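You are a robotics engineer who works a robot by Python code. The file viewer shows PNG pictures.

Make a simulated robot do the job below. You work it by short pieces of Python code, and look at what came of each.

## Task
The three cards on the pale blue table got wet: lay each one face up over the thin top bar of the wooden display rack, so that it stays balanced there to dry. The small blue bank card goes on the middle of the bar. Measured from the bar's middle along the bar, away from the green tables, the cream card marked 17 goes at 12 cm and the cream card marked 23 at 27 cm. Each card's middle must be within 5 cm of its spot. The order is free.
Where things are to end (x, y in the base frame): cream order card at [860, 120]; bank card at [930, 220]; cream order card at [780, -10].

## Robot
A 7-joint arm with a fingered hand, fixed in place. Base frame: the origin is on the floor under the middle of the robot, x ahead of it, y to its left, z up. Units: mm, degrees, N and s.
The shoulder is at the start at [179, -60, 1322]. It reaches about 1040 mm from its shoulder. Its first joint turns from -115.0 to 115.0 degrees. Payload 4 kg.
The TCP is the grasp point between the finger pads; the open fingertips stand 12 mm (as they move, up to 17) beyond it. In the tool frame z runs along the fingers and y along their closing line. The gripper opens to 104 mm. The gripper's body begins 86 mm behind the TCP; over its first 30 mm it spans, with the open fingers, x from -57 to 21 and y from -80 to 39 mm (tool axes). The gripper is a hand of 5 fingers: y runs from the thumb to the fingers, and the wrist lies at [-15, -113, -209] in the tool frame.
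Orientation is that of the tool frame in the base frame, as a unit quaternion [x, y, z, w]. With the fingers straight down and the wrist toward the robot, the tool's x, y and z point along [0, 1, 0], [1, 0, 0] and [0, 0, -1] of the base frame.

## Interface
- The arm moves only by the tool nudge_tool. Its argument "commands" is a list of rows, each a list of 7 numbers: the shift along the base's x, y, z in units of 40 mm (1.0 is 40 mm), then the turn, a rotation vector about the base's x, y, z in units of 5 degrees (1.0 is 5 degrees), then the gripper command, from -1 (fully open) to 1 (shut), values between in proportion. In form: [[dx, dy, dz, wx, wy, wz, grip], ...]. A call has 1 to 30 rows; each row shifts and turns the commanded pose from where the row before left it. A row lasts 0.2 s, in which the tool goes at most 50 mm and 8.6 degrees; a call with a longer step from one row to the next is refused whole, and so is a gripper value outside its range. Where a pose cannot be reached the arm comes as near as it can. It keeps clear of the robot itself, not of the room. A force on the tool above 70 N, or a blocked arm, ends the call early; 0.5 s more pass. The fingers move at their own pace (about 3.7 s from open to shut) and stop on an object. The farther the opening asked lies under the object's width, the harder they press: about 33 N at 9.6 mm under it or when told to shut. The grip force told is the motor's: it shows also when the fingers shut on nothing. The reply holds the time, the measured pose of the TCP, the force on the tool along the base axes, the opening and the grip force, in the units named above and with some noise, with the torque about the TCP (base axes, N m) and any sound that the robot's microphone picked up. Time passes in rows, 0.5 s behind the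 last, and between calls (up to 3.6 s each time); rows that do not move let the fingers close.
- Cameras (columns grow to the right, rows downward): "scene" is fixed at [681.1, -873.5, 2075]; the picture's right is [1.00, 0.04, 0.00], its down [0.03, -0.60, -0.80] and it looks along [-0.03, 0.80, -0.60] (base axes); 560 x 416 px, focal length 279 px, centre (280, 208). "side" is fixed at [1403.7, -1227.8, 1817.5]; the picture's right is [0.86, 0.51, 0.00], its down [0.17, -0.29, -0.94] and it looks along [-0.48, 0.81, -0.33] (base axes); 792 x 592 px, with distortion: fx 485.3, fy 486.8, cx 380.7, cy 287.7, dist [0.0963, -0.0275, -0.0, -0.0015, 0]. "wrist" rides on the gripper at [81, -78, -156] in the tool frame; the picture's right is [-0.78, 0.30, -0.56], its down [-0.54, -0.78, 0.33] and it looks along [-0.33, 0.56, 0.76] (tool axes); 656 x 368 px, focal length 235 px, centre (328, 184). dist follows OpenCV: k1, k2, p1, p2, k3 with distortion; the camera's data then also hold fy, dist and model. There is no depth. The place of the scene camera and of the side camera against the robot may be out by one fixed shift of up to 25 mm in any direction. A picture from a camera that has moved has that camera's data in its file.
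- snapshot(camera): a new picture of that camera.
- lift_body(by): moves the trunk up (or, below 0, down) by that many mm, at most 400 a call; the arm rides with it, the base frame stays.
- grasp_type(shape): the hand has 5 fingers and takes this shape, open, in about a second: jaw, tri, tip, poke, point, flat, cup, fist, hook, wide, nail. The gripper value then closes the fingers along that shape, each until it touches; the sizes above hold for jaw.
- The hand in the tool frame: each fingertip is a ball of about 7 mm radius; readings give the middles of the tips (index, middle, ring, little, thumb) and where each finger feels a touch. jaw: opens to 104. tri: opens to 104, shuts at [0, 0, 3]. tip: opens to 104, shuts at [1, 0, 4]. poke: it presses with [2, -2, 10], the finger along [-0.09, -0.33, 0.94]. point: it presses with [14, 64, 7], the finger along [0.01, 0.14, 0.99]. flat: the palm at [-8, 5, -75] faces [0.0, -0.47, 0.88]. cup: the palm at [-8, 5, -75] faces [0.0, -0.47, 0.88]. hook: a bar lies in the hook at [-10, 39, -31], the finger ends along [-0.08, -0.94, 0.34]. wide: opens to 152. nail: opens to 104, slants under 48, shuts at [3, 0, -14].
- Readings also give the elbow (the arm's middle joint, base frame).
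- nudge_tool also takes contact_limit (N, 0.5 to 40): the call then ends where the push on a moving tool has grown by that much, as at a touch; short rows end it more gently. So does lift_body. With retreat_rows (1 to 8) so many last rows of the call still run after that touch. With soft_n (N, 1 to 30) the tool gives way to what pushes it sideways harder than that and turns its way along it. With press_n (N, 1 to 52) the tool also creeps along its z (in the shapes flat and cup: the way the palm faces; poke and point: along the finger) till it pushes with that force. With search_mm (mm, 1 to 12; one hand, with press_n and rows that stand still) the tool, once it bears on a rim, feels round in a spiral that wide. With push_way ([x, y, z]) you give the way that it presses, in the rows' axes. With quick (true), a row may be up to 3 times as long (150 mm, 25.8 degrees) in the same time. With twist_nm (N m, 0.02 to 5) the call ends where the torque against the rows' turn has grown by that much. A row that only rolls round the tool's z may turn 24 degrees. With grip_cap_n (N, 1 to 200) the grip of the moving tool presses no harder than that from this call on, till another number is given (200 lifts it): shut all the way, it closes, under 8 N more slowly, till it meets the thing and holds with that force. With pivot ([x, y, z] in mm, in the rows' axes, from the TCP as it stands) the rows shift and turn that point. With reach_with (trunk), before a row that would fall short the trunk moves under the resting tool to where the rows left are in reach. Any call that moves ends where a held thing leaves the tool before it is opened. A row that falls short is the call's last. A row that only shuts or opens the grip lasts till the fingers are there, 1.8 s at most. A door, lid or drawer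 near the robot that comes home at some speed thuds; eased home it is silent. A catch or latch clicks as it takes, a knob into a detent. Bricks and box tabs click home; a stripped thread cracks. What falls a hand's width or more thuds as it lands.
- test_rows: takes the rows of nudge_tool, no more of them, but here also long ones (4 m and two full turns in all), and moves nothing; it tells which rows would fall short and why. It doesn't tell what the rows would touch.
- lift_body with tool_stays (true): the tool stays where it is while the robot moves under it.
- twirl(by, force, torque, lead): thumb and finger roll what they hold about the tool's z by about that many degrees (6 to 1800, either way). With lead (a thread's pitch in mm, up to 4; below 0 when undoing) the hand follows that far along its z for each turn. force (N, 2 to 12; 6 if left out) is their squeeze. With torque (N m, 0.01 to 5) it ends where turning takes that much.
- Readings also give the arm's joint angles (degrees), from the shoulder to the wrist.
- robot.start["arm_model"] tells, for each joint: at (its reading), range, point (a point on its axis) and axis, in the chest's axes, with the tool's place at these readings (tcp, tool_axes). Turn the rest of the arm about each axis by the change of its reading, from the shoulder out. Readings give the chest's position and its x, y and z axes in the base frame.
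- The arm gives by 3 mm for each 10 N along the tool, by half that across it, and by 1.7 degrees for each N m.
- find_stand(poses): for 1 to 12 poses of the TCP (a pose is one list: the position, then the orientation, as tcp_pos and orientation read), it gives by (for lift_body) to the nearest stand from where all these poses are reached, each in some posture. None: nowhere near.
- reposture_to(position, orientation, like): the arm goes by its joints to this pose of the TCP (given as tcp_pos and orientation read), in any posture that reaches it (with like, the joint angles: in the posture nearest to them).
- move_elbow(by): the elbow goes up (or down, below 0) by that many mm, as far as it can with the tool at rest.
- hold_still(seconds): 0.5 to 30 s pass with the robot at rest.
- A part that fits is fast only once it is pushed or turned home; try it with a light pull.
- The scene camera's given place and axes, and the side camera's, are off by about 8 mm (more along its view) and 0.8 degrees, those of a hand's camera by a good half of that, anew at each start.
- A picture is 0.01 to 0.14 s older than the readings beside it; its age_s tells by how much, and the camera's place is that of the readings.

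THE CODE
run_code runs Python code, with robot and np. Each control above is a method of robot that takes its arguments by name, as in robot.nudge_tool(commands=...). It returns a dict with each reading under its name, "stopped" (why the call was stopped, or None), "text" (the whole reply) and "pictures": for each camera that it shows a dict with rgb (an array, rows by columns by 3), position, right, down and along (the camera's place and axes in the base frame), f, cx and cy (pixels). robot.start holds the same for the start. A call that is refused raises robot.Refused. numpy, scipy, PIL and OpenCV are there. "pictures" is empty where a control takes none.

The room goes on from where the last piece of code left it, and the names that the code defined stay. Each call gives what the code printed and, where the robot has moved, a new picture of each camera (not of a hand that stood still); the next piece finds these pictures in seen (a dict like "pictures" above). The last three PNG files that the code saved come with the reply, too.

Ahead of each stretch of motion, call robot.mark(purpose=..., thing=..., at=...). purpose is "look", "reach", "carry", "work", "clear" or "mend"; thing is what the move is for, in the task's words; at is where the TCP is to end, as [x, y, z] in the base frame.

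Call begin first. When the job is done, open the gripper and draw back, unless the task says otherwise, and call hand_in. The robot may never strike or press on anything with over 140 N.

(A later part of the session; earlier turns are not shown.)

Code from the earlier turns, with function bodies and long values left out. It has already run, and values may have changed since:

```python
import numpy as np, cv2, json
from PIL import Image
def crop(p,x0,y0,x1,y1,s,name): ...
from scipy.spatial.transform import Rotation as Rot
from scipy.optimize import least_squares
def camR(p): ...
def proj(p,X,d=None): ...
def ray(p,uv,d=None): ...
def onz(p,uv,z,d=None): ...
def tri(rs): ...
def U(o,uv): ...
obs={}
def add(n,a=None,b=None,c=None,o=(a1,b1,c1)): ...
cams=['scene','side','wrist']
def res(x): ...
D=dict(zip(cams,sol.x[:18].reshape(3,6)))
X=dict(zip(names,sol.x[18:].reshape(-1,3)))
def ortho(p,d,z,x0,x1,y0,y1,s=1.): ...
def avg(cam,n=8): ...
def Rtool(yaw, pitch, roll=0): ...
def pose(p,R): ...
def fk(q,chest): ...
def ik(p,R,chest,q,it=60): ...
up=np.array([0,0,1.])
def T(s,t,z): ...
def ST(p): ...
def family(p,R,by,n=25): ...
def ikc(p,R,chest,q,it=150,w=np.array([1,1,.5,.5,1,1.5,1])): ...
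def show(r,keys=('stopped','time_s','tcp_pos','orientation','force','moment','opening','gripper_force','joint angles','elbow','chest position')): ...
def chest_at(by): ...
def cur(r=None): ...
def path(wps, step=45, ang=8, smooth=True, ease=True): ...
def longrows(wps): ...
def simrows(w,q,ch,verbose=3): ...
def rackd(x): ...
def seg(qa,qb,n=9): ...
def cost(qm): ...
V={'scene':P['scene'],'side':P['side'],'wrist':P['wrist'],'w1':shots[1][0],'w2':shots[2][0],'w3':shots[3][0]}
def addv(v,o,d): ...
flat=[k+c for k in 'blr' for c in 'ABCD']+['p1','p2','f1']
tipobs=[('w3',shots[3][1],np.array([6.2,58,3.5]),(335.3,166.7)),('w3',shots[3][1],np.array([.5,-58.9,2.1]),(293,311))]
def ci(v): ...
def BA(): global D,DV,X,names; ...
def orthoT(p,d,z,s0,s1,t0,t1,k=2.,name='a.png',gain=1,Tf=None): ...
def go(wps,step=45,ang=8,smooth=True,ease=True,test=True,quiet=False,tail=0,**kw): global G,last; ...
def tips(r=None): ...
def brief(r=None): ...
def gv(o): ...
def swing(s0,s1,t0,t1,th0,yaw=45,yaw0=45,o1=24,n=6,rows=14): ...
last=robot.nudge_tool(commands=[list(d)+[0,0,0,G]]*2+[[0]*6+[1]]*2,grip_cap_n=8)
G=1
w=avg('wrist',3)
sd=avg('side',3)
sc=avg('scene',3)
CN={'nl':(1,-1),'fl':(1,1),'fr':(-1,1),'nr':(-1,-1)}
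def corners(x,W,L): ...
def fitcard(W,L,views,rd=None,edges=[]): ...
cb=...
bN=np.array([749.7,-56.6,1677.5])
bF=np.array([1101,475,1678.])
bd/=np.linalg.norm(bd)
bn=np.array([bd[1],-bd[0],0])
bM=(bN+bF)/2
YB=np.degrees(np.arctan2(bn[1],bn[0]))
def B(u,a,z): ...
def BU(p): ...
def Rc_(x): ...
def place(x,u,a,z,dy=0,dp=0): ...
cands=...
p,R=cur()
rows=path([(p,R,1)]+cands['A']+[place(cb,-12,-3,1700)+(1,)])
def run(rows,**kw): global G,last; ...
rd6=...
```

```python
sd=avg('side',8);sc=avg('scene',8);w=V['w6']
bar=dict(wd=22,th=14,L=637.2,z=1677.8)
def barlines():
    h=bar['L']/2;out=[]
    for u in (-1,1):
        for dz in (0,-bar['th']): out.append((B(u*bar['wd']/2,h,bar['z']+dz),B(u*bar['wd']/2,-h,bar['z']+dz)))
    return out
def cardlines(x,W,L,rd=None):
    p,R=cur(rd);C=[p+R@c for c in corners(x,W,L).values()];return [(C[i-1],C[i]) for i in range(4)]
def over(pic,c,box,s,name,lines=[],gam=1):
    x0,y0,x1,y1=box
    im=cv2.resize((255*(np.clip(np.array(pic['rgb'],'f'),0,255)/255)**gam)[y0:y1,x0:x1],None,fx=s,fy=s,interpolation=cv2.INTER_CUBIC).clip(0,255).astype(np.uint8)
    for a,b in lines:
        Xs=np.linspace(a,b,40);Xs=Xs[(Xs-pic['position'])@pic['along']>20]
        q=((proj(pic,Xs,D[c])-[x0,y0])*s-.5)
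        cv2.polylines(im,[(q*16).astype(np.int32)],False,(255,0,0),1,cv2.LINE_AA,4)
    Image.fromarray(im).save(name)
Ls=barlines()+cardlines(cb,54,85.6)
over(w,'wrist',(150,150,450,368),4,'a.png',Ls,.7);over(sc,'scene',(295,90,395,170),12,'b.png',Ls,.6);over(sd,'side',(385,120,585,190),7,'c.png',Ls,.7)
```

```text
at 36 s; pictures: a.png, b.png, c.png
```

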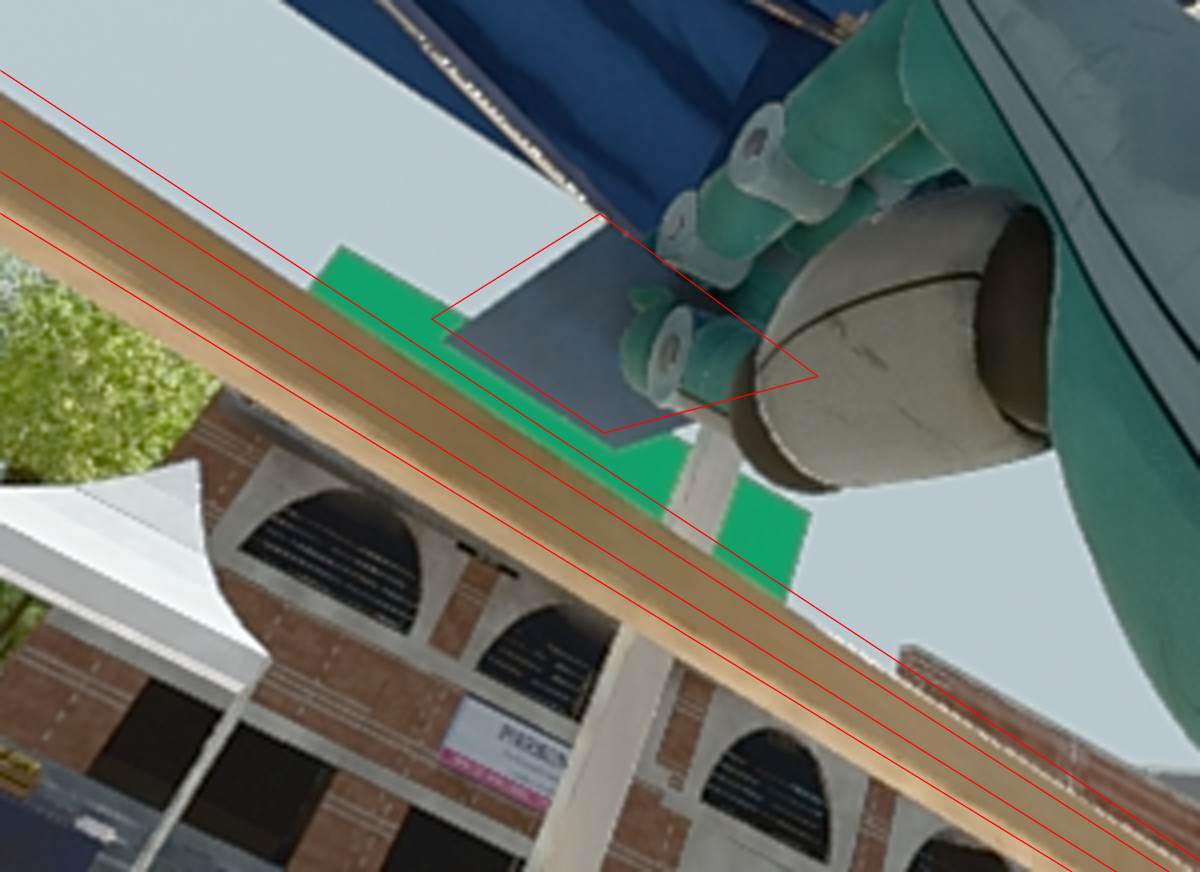

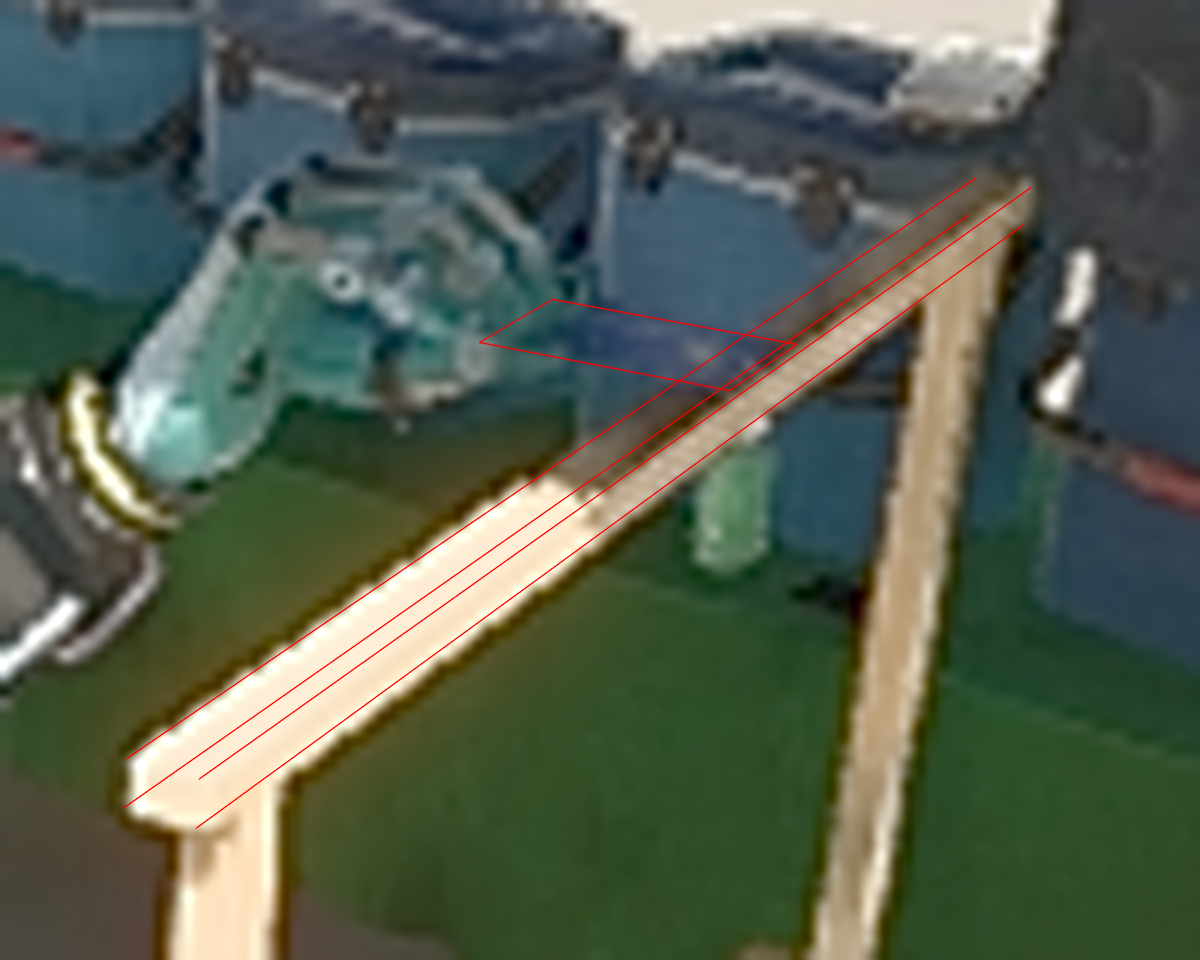

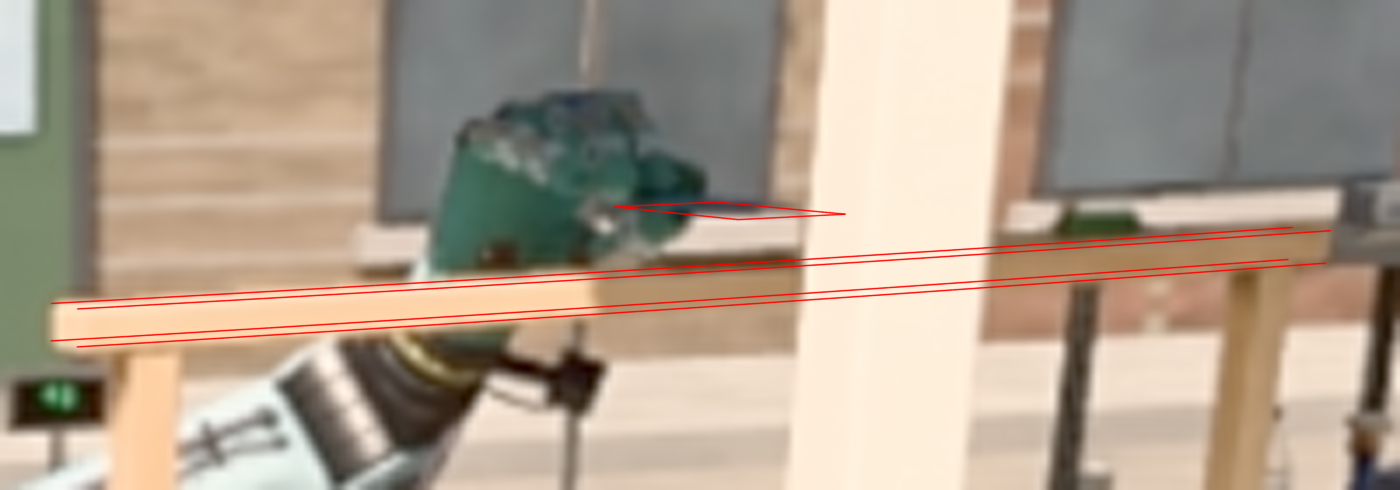

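```python
over(w,'wrist',(245,190,345,275),10,'a.png',[],.6)
over(V['w5'],'wrist',(80,170,340,330),5,'b.png',[],.8)
over(V['wrist'],'wrist',(195,0,275,80),12,'c.png',[],1)
```

```text
at 36 s; pictures: a.png, b.png, c.png
```

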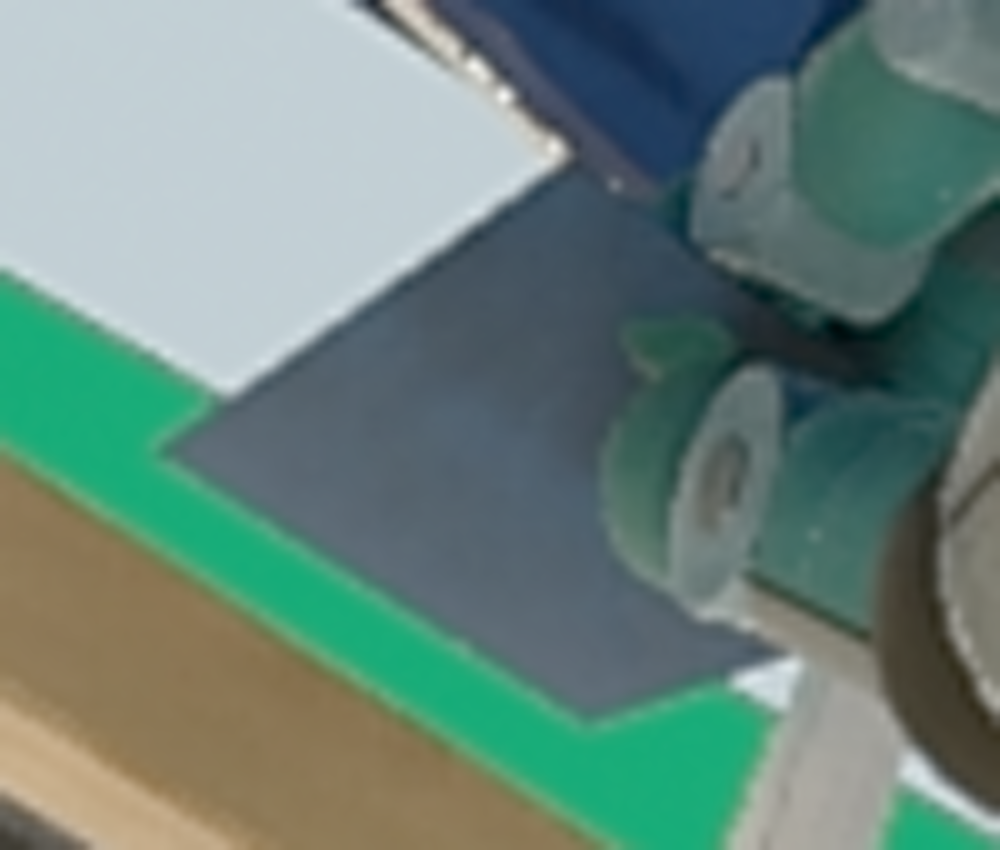

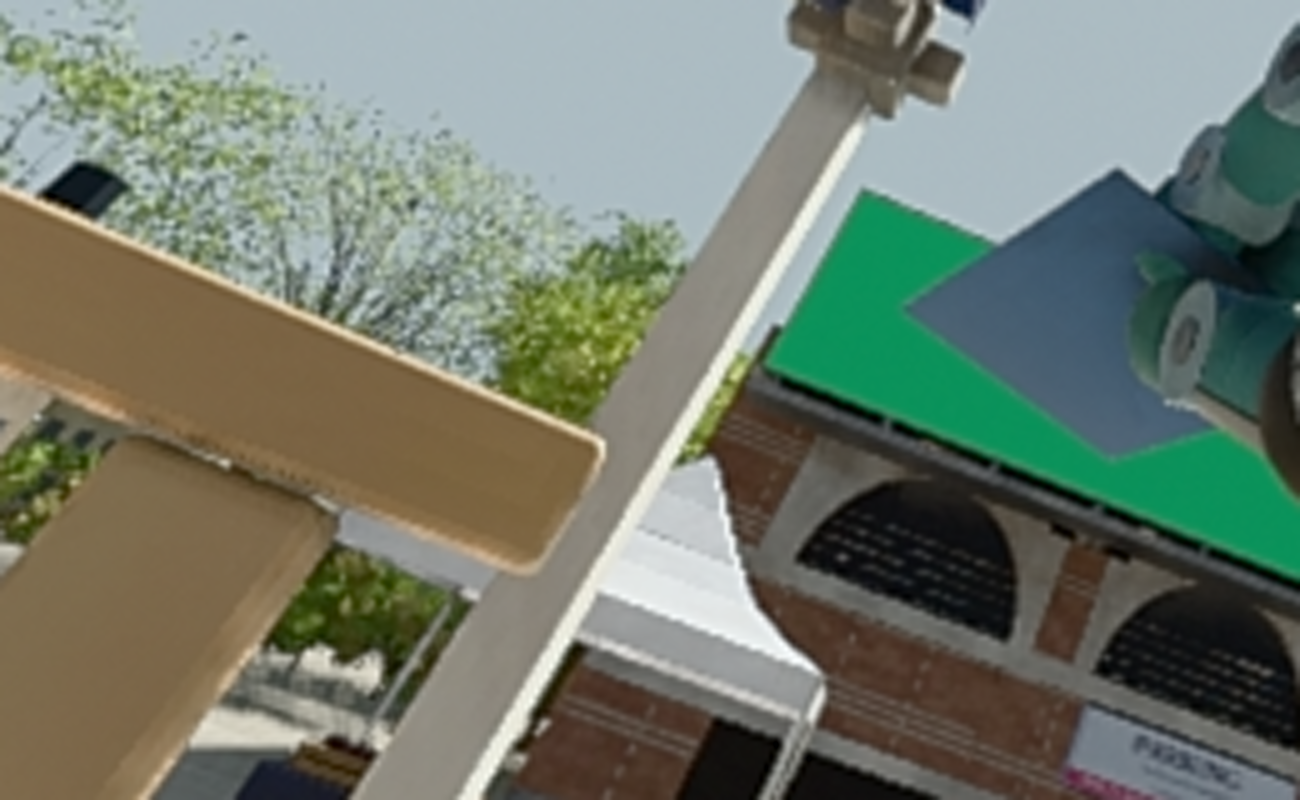

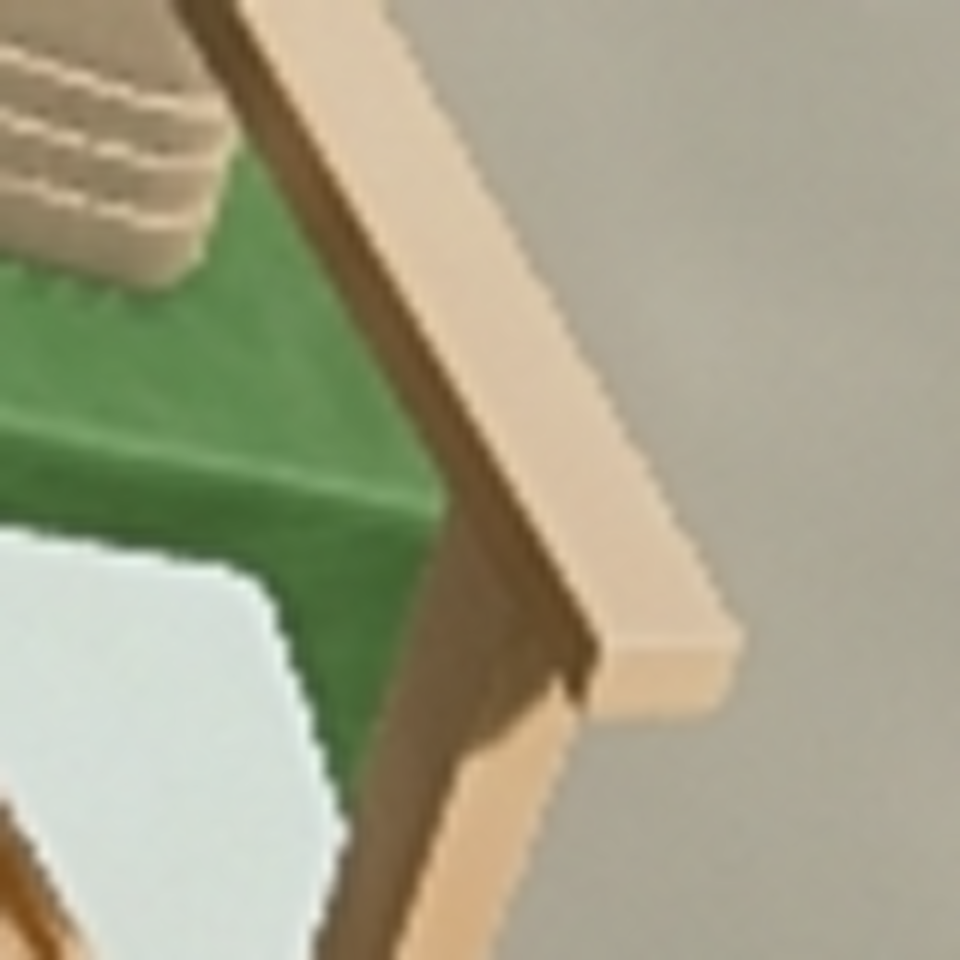

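```python
addv('w4',(190,0,5),dict(k1=(641,259),k2=(752,398)))
for n in ('barN1','barN2','barF2','k3','kf'): obs.pop(n,None)
o0=(195,0,12);o5=(80,170,5);o6=(150,150,4);osc=(295,90,12);osd=(385,120,7);o2x=(0,0,2)
# (view, origin, side u(-1 near robot), top(1)/bottom(0), pixel, sigma)
eobs=[('wrist',o0,-1,1,(238,0),.5),('wrist',o0,-1,1,(600,640),.5),('wrist',o0,1,1,(382,0),.5),('wrist',o0,1,1,(742,625),.5),('wrist',o0,-1,0,(170,0),.5),('wrist',o0,-1,0,(440,470),.5),
('w5',o5,-1,1,(0,182),.6),('w5',o5,-1,1,(590,430),.6),('w5',o2x,-1,1,(0,346),.8),('w5',o5,1,0,(100,417),.8),('w5',o5,1,0,(500,570),.8),
('w6',o6,-1,1,(0,93),.5),('w6',o6,-1,1,(305,292),.5),('w6',o6,-1,1,(785,604),.5),('w6',o2x,-1,1,(0,150),.8),('w6',o6,1,0,(218,383),.6),('w6',o6,1,0,(622,622),.6),('w6',o6,1,0,(1040,868),.6),('w6',o2x,1,0,(0,240),.8),('w6',o6,-1,0,(0,200),1),('w6',(245,190,10),-1,0,(130,770),1),
('scene',osc,-1,1,(300,636),.4),('scene',osc,-1,1,(520,484),.4),('scene',osc,1,0,(400,690),.4),('scene',osc,1,0,(860,346),.4),('scene',osc,1,1,(850,312),.4),
('side',osd,-1,1,(200,291),.4),('side',osd,-1,1,(700,260),.4),('side',osd,1,0,(300,338),.4),('side',osd,1,0,(700,309),.4),('side',osd,1,0,(1100,281),.4),('side',osd,-1,1,(1200,228),.5)]
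pobs=[('wrist',o0,-1,1,1,(602,645),.5),('wrist',o0,1,1,1,(746,634),.5),('wrist',o0,-1,0,1,(585,718),.6),('w5',o5,-1,1,1,(606,438),1),('w5',o5,-1,0,1,(527,572),1),('scene',osc,-1,1,1,(124,757),.5),('side',osd,-1,1,1,(52,300),.5),('scene',osc,1,1,-1,(1034,185),.5),('side',osd,1,1,-1,(1330,228),.5)]
# held cards: (W,L,reading,wrist view,[(view,origin,corners,sigma)])
held=[(54,85.6,rd6,'w6',[('w6',(245,190,10),dict(nl=(578,156),fl=(160,452),fr=(592,722)),.4),('scene',osc,dict(fr=(733,393)),1)])]
def ldist(a,b,q):
    t=(b-a)/np.linalg.norm(b-a);q=np.array(q)-a;return t[0]*q[1]-t[1]*q[0]
def barpt(b,u,top,e):
    d=np.array([np.cos(np.radians(b[3])),np.sin(np.radians(b[3])),0]);n=np.array([d[1],-d[0],0])
    return b[:3]+n*u*b[4]/2-up*(1-top)*b[5]-d*e*b[6]/2
bp=np.r_[bM,YB+90,22,15,637]
def BA2(zbar=None):
    global D,X,bp,E,HC,bM,bd,bn,YB
    names=[n for n in obs if len(obs[n])>1];wv=[v for v in V if ci(v)==2];m=18+6*len(wv);m2=m+3*len(names)
    def un(x): return x[:18].reshape(3,6),dict(zip(wv,x[18:m].reshape(-1,6))),dict(zip(names,x[m:m2].reshape(-1,3))),x[m2:m2+7],x[m2+7:].reshape(-1,6)
    def res(x):
        Dd,E,Xx,b,H=un(x);r=[];dv=lambda v:Dd[ci(v)]+E.get(v,0)
        for v in V:
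            ns=[n for n in names if v in obs[n]]
            if ns: r+=list(((proj(V[v],np.array([Xx[n] for n in ns]),dv(v))-np.array([obs[n][v] for n in ns]))/0.5).ravel())
        for j,(st,sr) in enumerate([(14,.6),(14,.6),(3.5,.35)]): r+=list(Dd[j,:3]/st)+list(Dd[j,3:]/sr)
        for v in wv: r+=list(E[v][:3]/.5)+list(E[v][3:]/.08)
        r+=list((np.array([Xx[n][2] for n in flat])-740.4)/0.6)
        for v,rd,tp,uv in tipobs:
            p,R=cur(rd);r+=list((proj(V[v],p+R@tp,Dd[2])[0]-uv)/2)
        for v,o,u,top,uv,sg in eobs:
            e1,e2=(1,.7) if v in('w5','wrist') else (.3,-.2)
            if len(v)>2 and v[0]=='w' and v!='wrist': e1,e2=1,.6
            a,c=proj(V[v],np.array([barpt(b,u,top,e1),barpt(b,u,top,e2)]),dv(v));r.append(ldist(a,c,U(o,uv))/sg)
        for v,o,u,top,e,uv,sg in pobs: r+=list((proj(V[v],barpt(b,u,top,e),dv(v))[0]-U(o,uv))/sg)
        for h,(W,L,rd,wvv,vs) in zip(H,held):
            p,R=cur(rd);C=corners(h,W,L)
            for v,o,d,sg in vs:
                for k,uv in d.items(): r+=list((proj(V[v],p+R@C[k],dv(v))[0]-U(o,uv))/sg)
            r.append((np.array([0,-2.6,3])-h[:3])@Rc_(h)[:,1]/.8)
        return np.array(r)
    sol=least_squares(res,np.r_[np.concatenate([D[c] for c in cams]),np.zeros(6*len(wv)),np.concatenate([X[n] for n in names]),bp,np.concatenate([[0,-2,h[1]/2-13,2,0,5] for h in held])],loss='soft_l1',max_nfev=30)
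    Dd,E,X,bp,HC=un(sol.x);D=dict(zip(cams,Dd));sg=np.sqrt(np.diag(np.linalg.inv(sol.jac.T@sol.jac)))
    print({k:np.round(v,2).tolist() for k,v in D.items()},sol.cost);print('bar',bp,sg[m2:m2+7]);print(HC,sg[m2+7:]);print(sol.fun[-60:]);print({k:np.round(v,2).tolist() for k,v in E.items()})
    bM=bp[:3].copy();YB=bp[3]-90;bd=np.array([np.cos(np.radians(bp[3])),np.sin(np.radians(bp[3])),0]);bn=np.array([bd[1],-bd[0],0]);bar.update(wd=bp[4],th=bp[5],L=bp[6],z=bp[2])
BA2()
p,R=cur();print('card centre',BU(p+R@HC[0][:3]),{k:BU(p+R@c) for k,c in corners(HC[0],54,85.6).items()})
for g in ([930,220,0],[860,120,0],[780,-10,0]): print(BU(np.array(g,float)))
```

```text
{'scene': [14.54, 16.11, 21.99, 0.75, 0.01, 1.04], 'side': [7.55, 10.83, -2.29, -0.53, -0.25, 0.25], 'wrist': [4.0, 1.2, 5.56, 0.01, 0.11, 0.43]} 57.32237526213246
bar [ 928.1  207.7 1673.7   56.6   24.4   15.7  630.6] [1.6 2.7 1.1 0.2 0.9 0.4 5.2]
[[-4.1 -3.9 31.   4.  -1.4  5.1]] [1.6 1.1 2.5 0.5 0.3 0.8]
[-2.2 -0.8 -0.5 -0.4  0.7 -0.   0.8  0.5  1.3 -0.3 -1.  -0.5 -0.7 -0.8 -0.4  0.  -1.3  0.4  2.6  1.7  1.3  0.9  0.  -0.1  0.4 -0.3 -0.6 -1.2 -0.7
  0.5  0.3  0.5 -0.4  0.  -1.2 -0.2  0.8 -1.7 -0.2  0.4  0.8  0.5 -0.5  0.7 -0.5  0.7  0.4 -0.2 -0.2 -0.  -0.8 -0.   0.3 -0.7 -0.5  0.6  0.5 -1.9
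 -0.3 -1.2]
{'wrist': [-0.08, -0.22, -0.13, 0.1, -0.01, -0.01], 'w1': [-0.1, 0.04, -0.06, -0.02, -0.1, -0.02], 'w2': [0.16, -0.06, 0.21, 0.02, 0.09, 0.0], 'w3': [-0.07, -0.08, -0.04, -0.03, 0.03, 0.04], 'w4': [-0.11, 0.01, 0.01, -0.0, -0.04, -0.01], 'w5': [0.36, 0.14, 0.25, -0.0, 0.04, -0.0], 'w6': [-0.14, 0.3, -0.29, -0.04, -0.02, 0.01]}
card centre [ -16.6    2.2 1696.8] {'nl': array([ -58.4,  -26.2, 1697.6]), 'fl': array([  27.1,  -23.4, 1695.1]), 'fr': array([  25.3,   30.6, 1696. ]), 'nr': array([ -60.2,   27.8, 1698.4])}
[ -5.1 -11.3   0. ]
[ -8.6 110.7   0. ]
[ -3.8 263.3   0. ]
at 36 s; pictures: none, as the robot has not moved
```

```python
cb=HC[0].copy()
pp,RR=place(cb,-2,-3,1677.5)
robot.mark(purpose='carry',thing='small blue bank card',at=list(map(float,pp-3*up)))
go([(pp,RR,1)],step=7,contact_limit=3)
def look3(x,W,L,scbox=(310,95,380,150),sdbox=(440,130,520,180),ov=True):
    global w,sd,sc
    w=avg('wrist',4);sd=avg('side',6);sc=avg('scene',8)
    Ls=(barlines()+(cardlines(x,W,L) if x is not None else [])) if ov else []
    over(w,'wrist',(210,165,370,295),7,'a.png',Ls,.6);over(sc,'scene',scbox,15,'b.png',Ls,.6);over(sd,'side',sdbox,13,'c.png',Ls,.7)
look3(cb,54,85.6,ov=False)
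```

```text
4 rows
time_s: 37.8
tcp_pos: [904.0, 230.6, 1678.2]
orientation: [0.582, 0.36, 0.327, 0.652]
force: [-0.4, -0.2, 0.4]
moment: [-0.01, -0.01, -0.02]
opening: 0.1
gripper_force: 8.2
fingertips: [[4.6, 1.1, 4.3], [-11.3, 3.0, 2.6], [-26.8, 1.9, -0.2], [-43.3, 1.8, -12.5], [0.4, -9.2, 3.0]]
touch: [[4.9, -2.8, 4.1], [-10.9, -4.7, 3.1], [-26.9, -4.1, -0.5], -, [-0.1, -4.4, 3.0]]
joint angles: [-19.1, 37.1, 43.5, 44.7, 26.3, -70.4, -100.0]
elbow: [475.4, 57.2, 1422.0]
joints allow a turn about the tool's z of: [20.0, -60.0]
chest position: [220.5, 1.0, 1101.2]
stopped None
tipsST [[807.8, 479.2, 1679.2], [792.1, 481.0, 1682.4], [776.4, 481.8, 1682.5], [757.5, 473.6, 1683.0], [802.7, 479.7, 1669.2]]
at 38 s; pictures: scene, wrist, side, a.png, b.png, c.png
```

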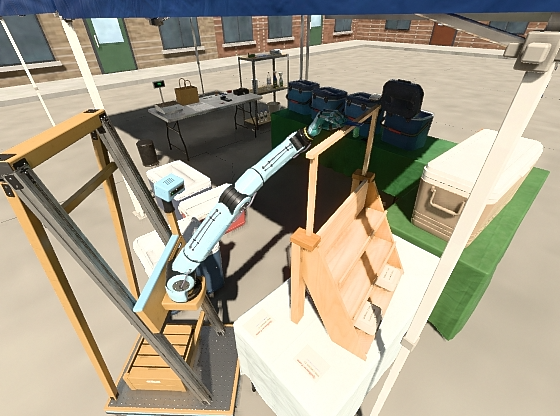

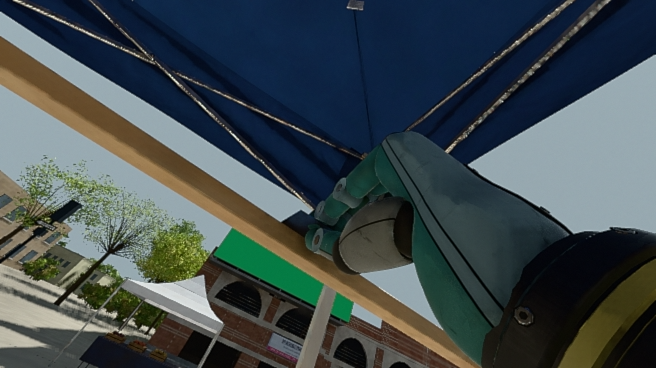

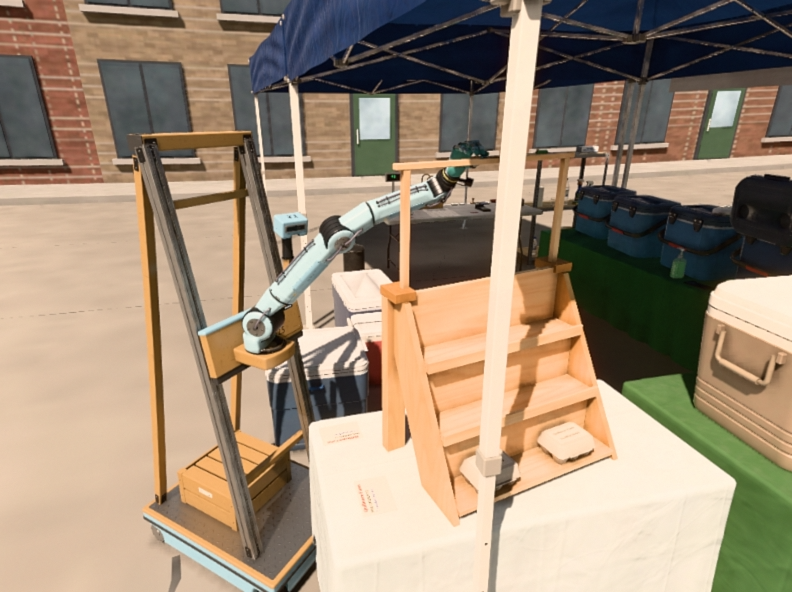

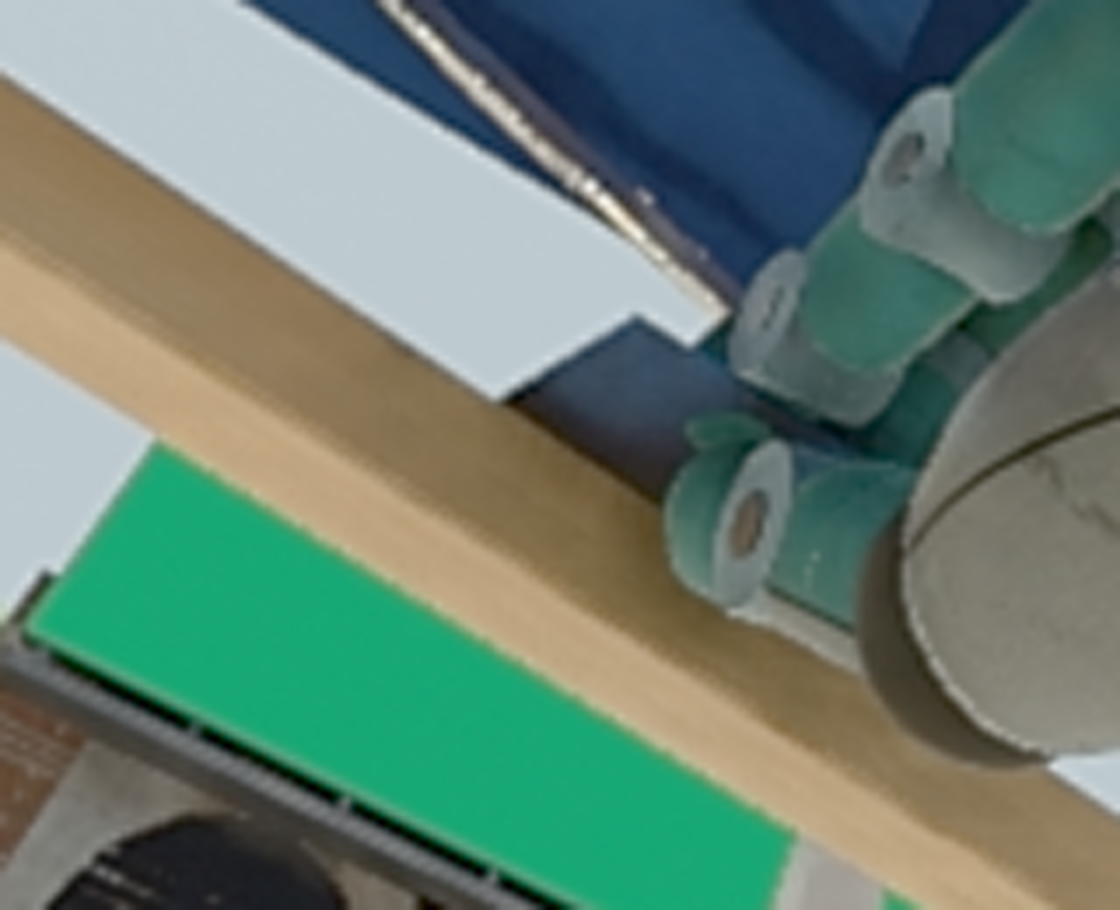

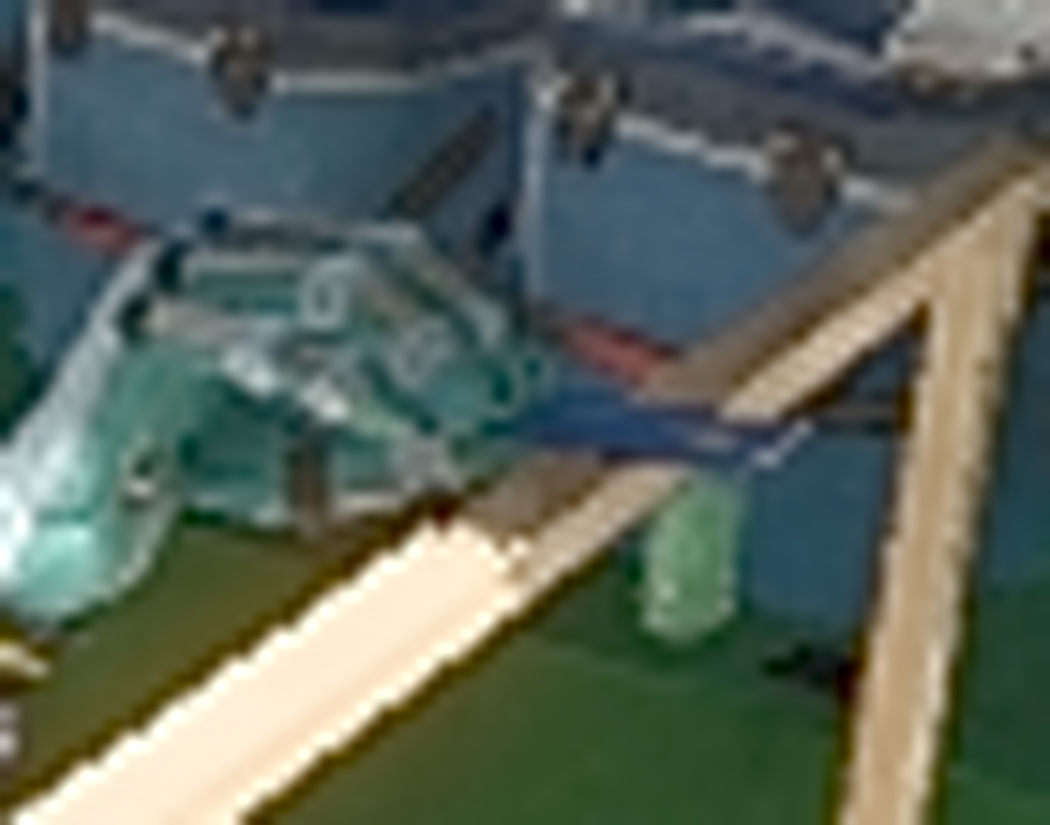

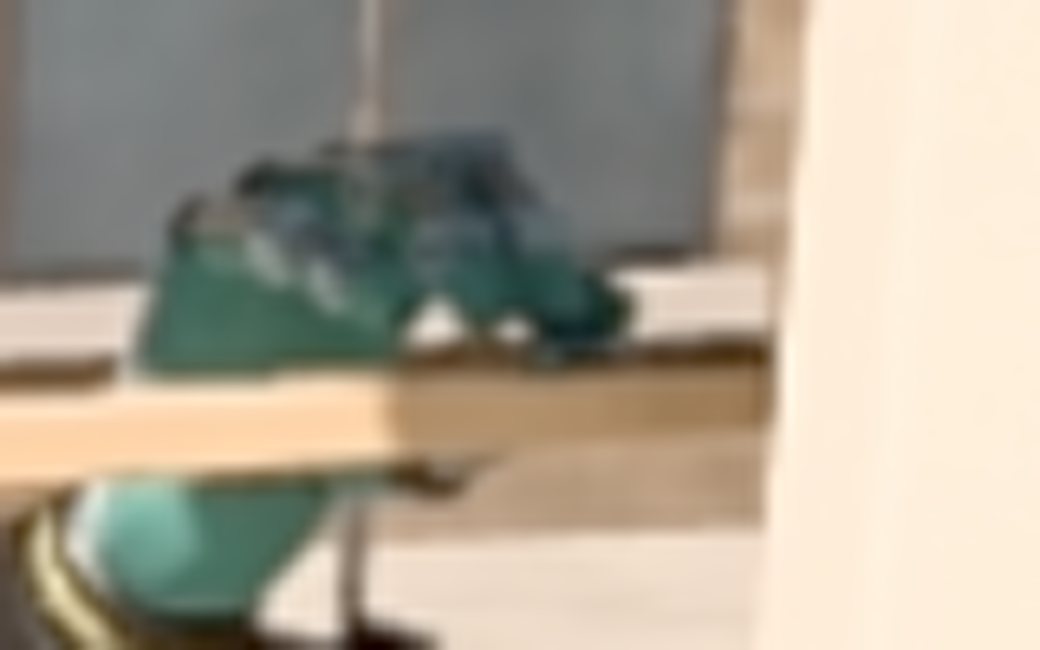

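```python
o7=(210,165,7)
for z in (1672,1674,1676):
    print(z,[BU(onz(w,U(o7,uv),z,D['wrist'])) for uv in [(637,314),(500,402),(0,73),(1052,770)]])
print([BU(onz(sc,U((310,95,15),uv),1674.5,D['scene'])) for uv in [(812,424),(757,464)]])
print([BU(x) for x in tips()])
Ls=barlines()+cardlines(cb,54,85.6)
over(w,'wrist',(210,165,370,295),7,'a.png',Ls,.6);over(sc,'scene',(310,95,380,150),15,'b.png',Ls,.6)
sc2=dict(sc);sc2['rgb']=255*(sc['rgb']/255)**.55
orthoT(sc2,D['scene'],1674,-90,90,-120,120,4,'c.png',Tf=B)
```

```text
1672 [array([ -48.9,  -31.8, 1672. ]), array([ -17.3,  -32.3, 1672. ]), array([ -17.1,  -94.3, 1672. ]), array([ -16.5,   52.5, 1672. ])]
1674 [array([ -45.7,  -30.8, 1674. ]), array([ -13.3,  -31.4, 1674. ]), array([ -13.1,  -94.9, 1674. ]), array([ -12.5,   55.5, 1674. ])]
1676 [array([ -42.4,  -29.9, 1676. ]), array([  -9.3,  -30.5, 1676. ]), array([  -9.1,  -95.5, 1676. ]), array([  -8.5,   58.4, 1676. ])]
[array([  39. ,  -41.3, 1674.5]), array([  38.6,   -5.4, 1674.5])]
[array([ -28.6,  -10.7, 1679.2]), array([ -30. ,    5.1, 1682.4]), array([ -32.3,   20.7, 1682.5]), array([ -44.2,   37.5, 1683. ]), array([ -29.1,   -5.5, 1669.2])]
at 38 s; pictures: a.png, b.png, c.png
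```

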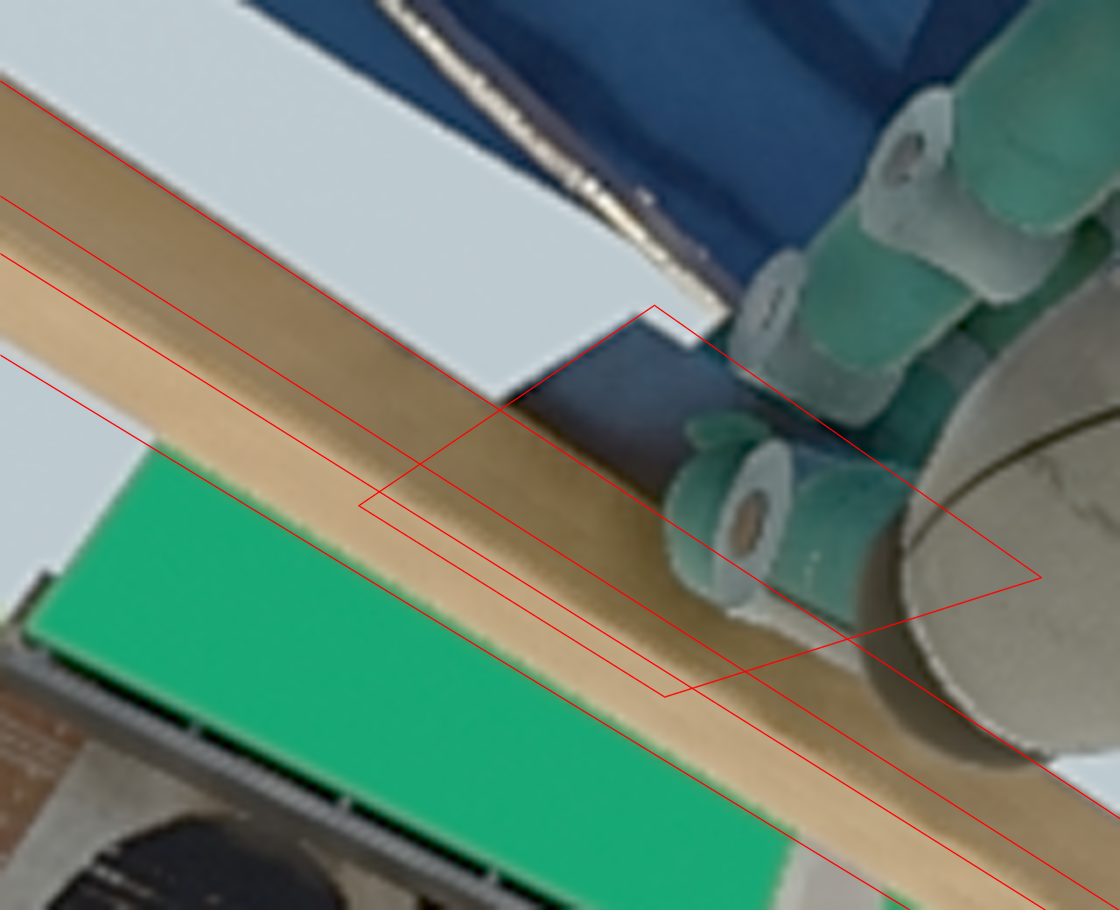

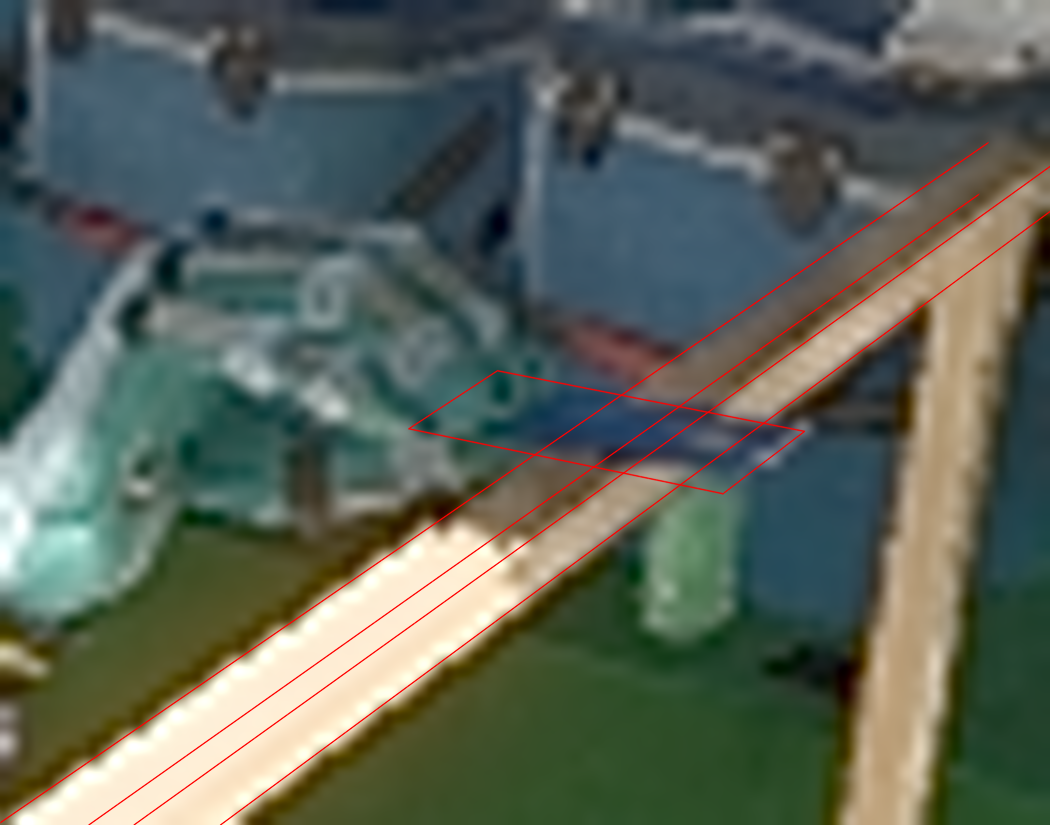

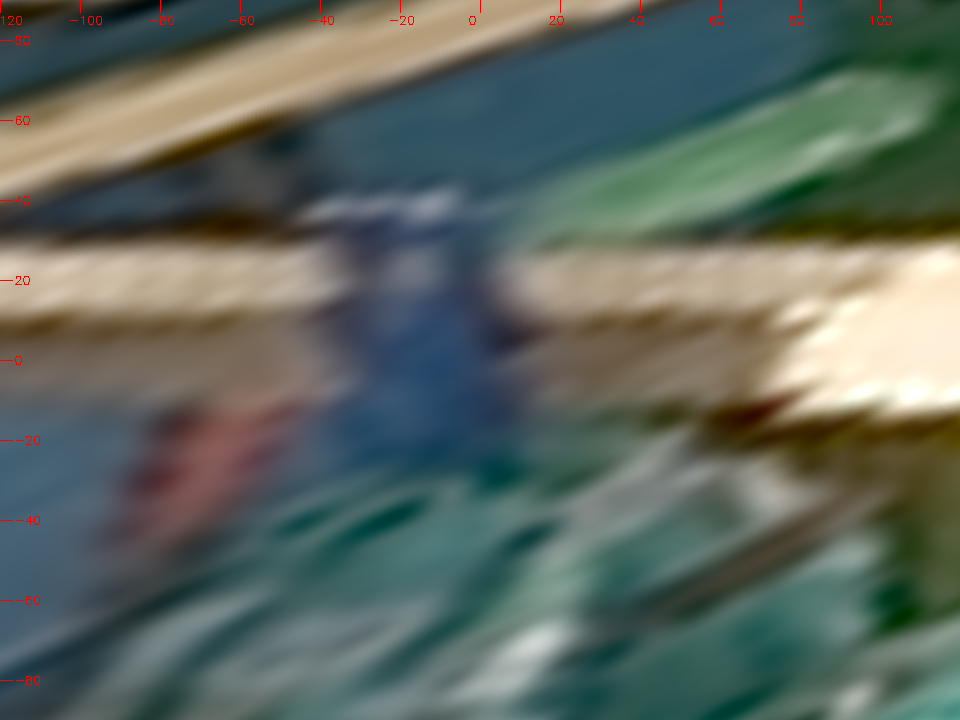

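```python
p,R=cur()
run([list((1.8*bn-0.7*up)/40)+[0,0,0,1]])
robot.mark(purpose='clear',thing='small blue bank card',at=list(map(float,B(-90,0,1680))))
run([[0]*6+[gv(22)]])
print([BU(x) for x in tips()])
look3(None,54,85.6,ov=False)
sc2=dict(sc);sc2['rgb']=255*(sc['rgb']/255)**.55
orthoT(sc2,D['scene'],1674,-90,90,-120,120,4,'c.png',Tf=B)
```

```text
time_s: 38.5
tcp_pos: [906.7, 228.9, 1678.1]
orientation: [0.582, 0.36, 0.327, 0.652]
force: [0.4, 0.0, 0.2]
moment: [-0.03, 0.01, -0.01]
opening: 0.1
gripper_force: 7.8
fingertips: [[4.6, 1.1, 4.3], [-11.3, 2.3, 2.6], [-26.8, 1.9, -0.2], [-43.3, 1.8, -12.5], [0.4, -9.2, 3.0]]
touch: [[6.1, -2.5, 3.1], [-11.1, -3.8, 3.1], [-27.0, -3.3, -0.1], -, [0.5, -3.3, 3.3]]
joint angles: [-19.1, 37.3, 43.5, 44.4, 26.2, -70.2, -99.9]
elbow: [476.3, 58.8, 1419.2]
joints allow a turn about the tool's z of: [20.0, -60.0]
chest position: [220.5, 0.9, 1101.2]
stopped None
tipsST [[808.5, 482.3, 1679.1], [792.8, 484.2, 1681.6], [777.1, 485.0, 1682.4], [758.2, 476.7, 1682.9], [803.4, 482.9, 1669.1]]
time_s: 40.1
tcp_pos: [906.6, 228.8, 1678.2]
orientation: [0.582, 0.36, 0.326, 0.652]
force: [0.9, 0.1, 0.5]
mean force: [0.18, 0.2, -0.19]
moment: [0.0, -0.03, -0.01]
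opening: 21.1
gripper_force: 0.0
fingertips: [[6.5, 18.5, 4.5], [-11.2, 18.4, 4.0], [-26.7, 18.1, -0.1], [-43.2, 20.1, -11.9], [0.1, -19.0, 3.3]]
joint angles: [-19.1, 37.3, 43.5, 44.4, 26.2, -70.2, -99.9]
elbow: [476.3, 58.8, 1419.2]
joints allow a turn about the tool's z of: [20.0, -60.0]
chest position: [220.5, 0.9, 1101.2]
stopped None
tipsST [[811.5, 480.7, 1696.3], [794.2, 484.2, 1697.7], [778.2, 483.7, 1698.6], [759.7, 475.7, 1701.3], [802.3, 484.0, 1659.5]]
[array([ -26.4,  -14. , 1696.3]), array([ -26.5,    3.6, 1697.7]), array([ -30.2,   19.2, 1698.6]), array([ -41.7,   35.8, 1701.3]), array([ -25. ,   -4.3, 1659.5])]
at 40 s; pictures: scene, wrist, side, a.png, b.png, c.png
```

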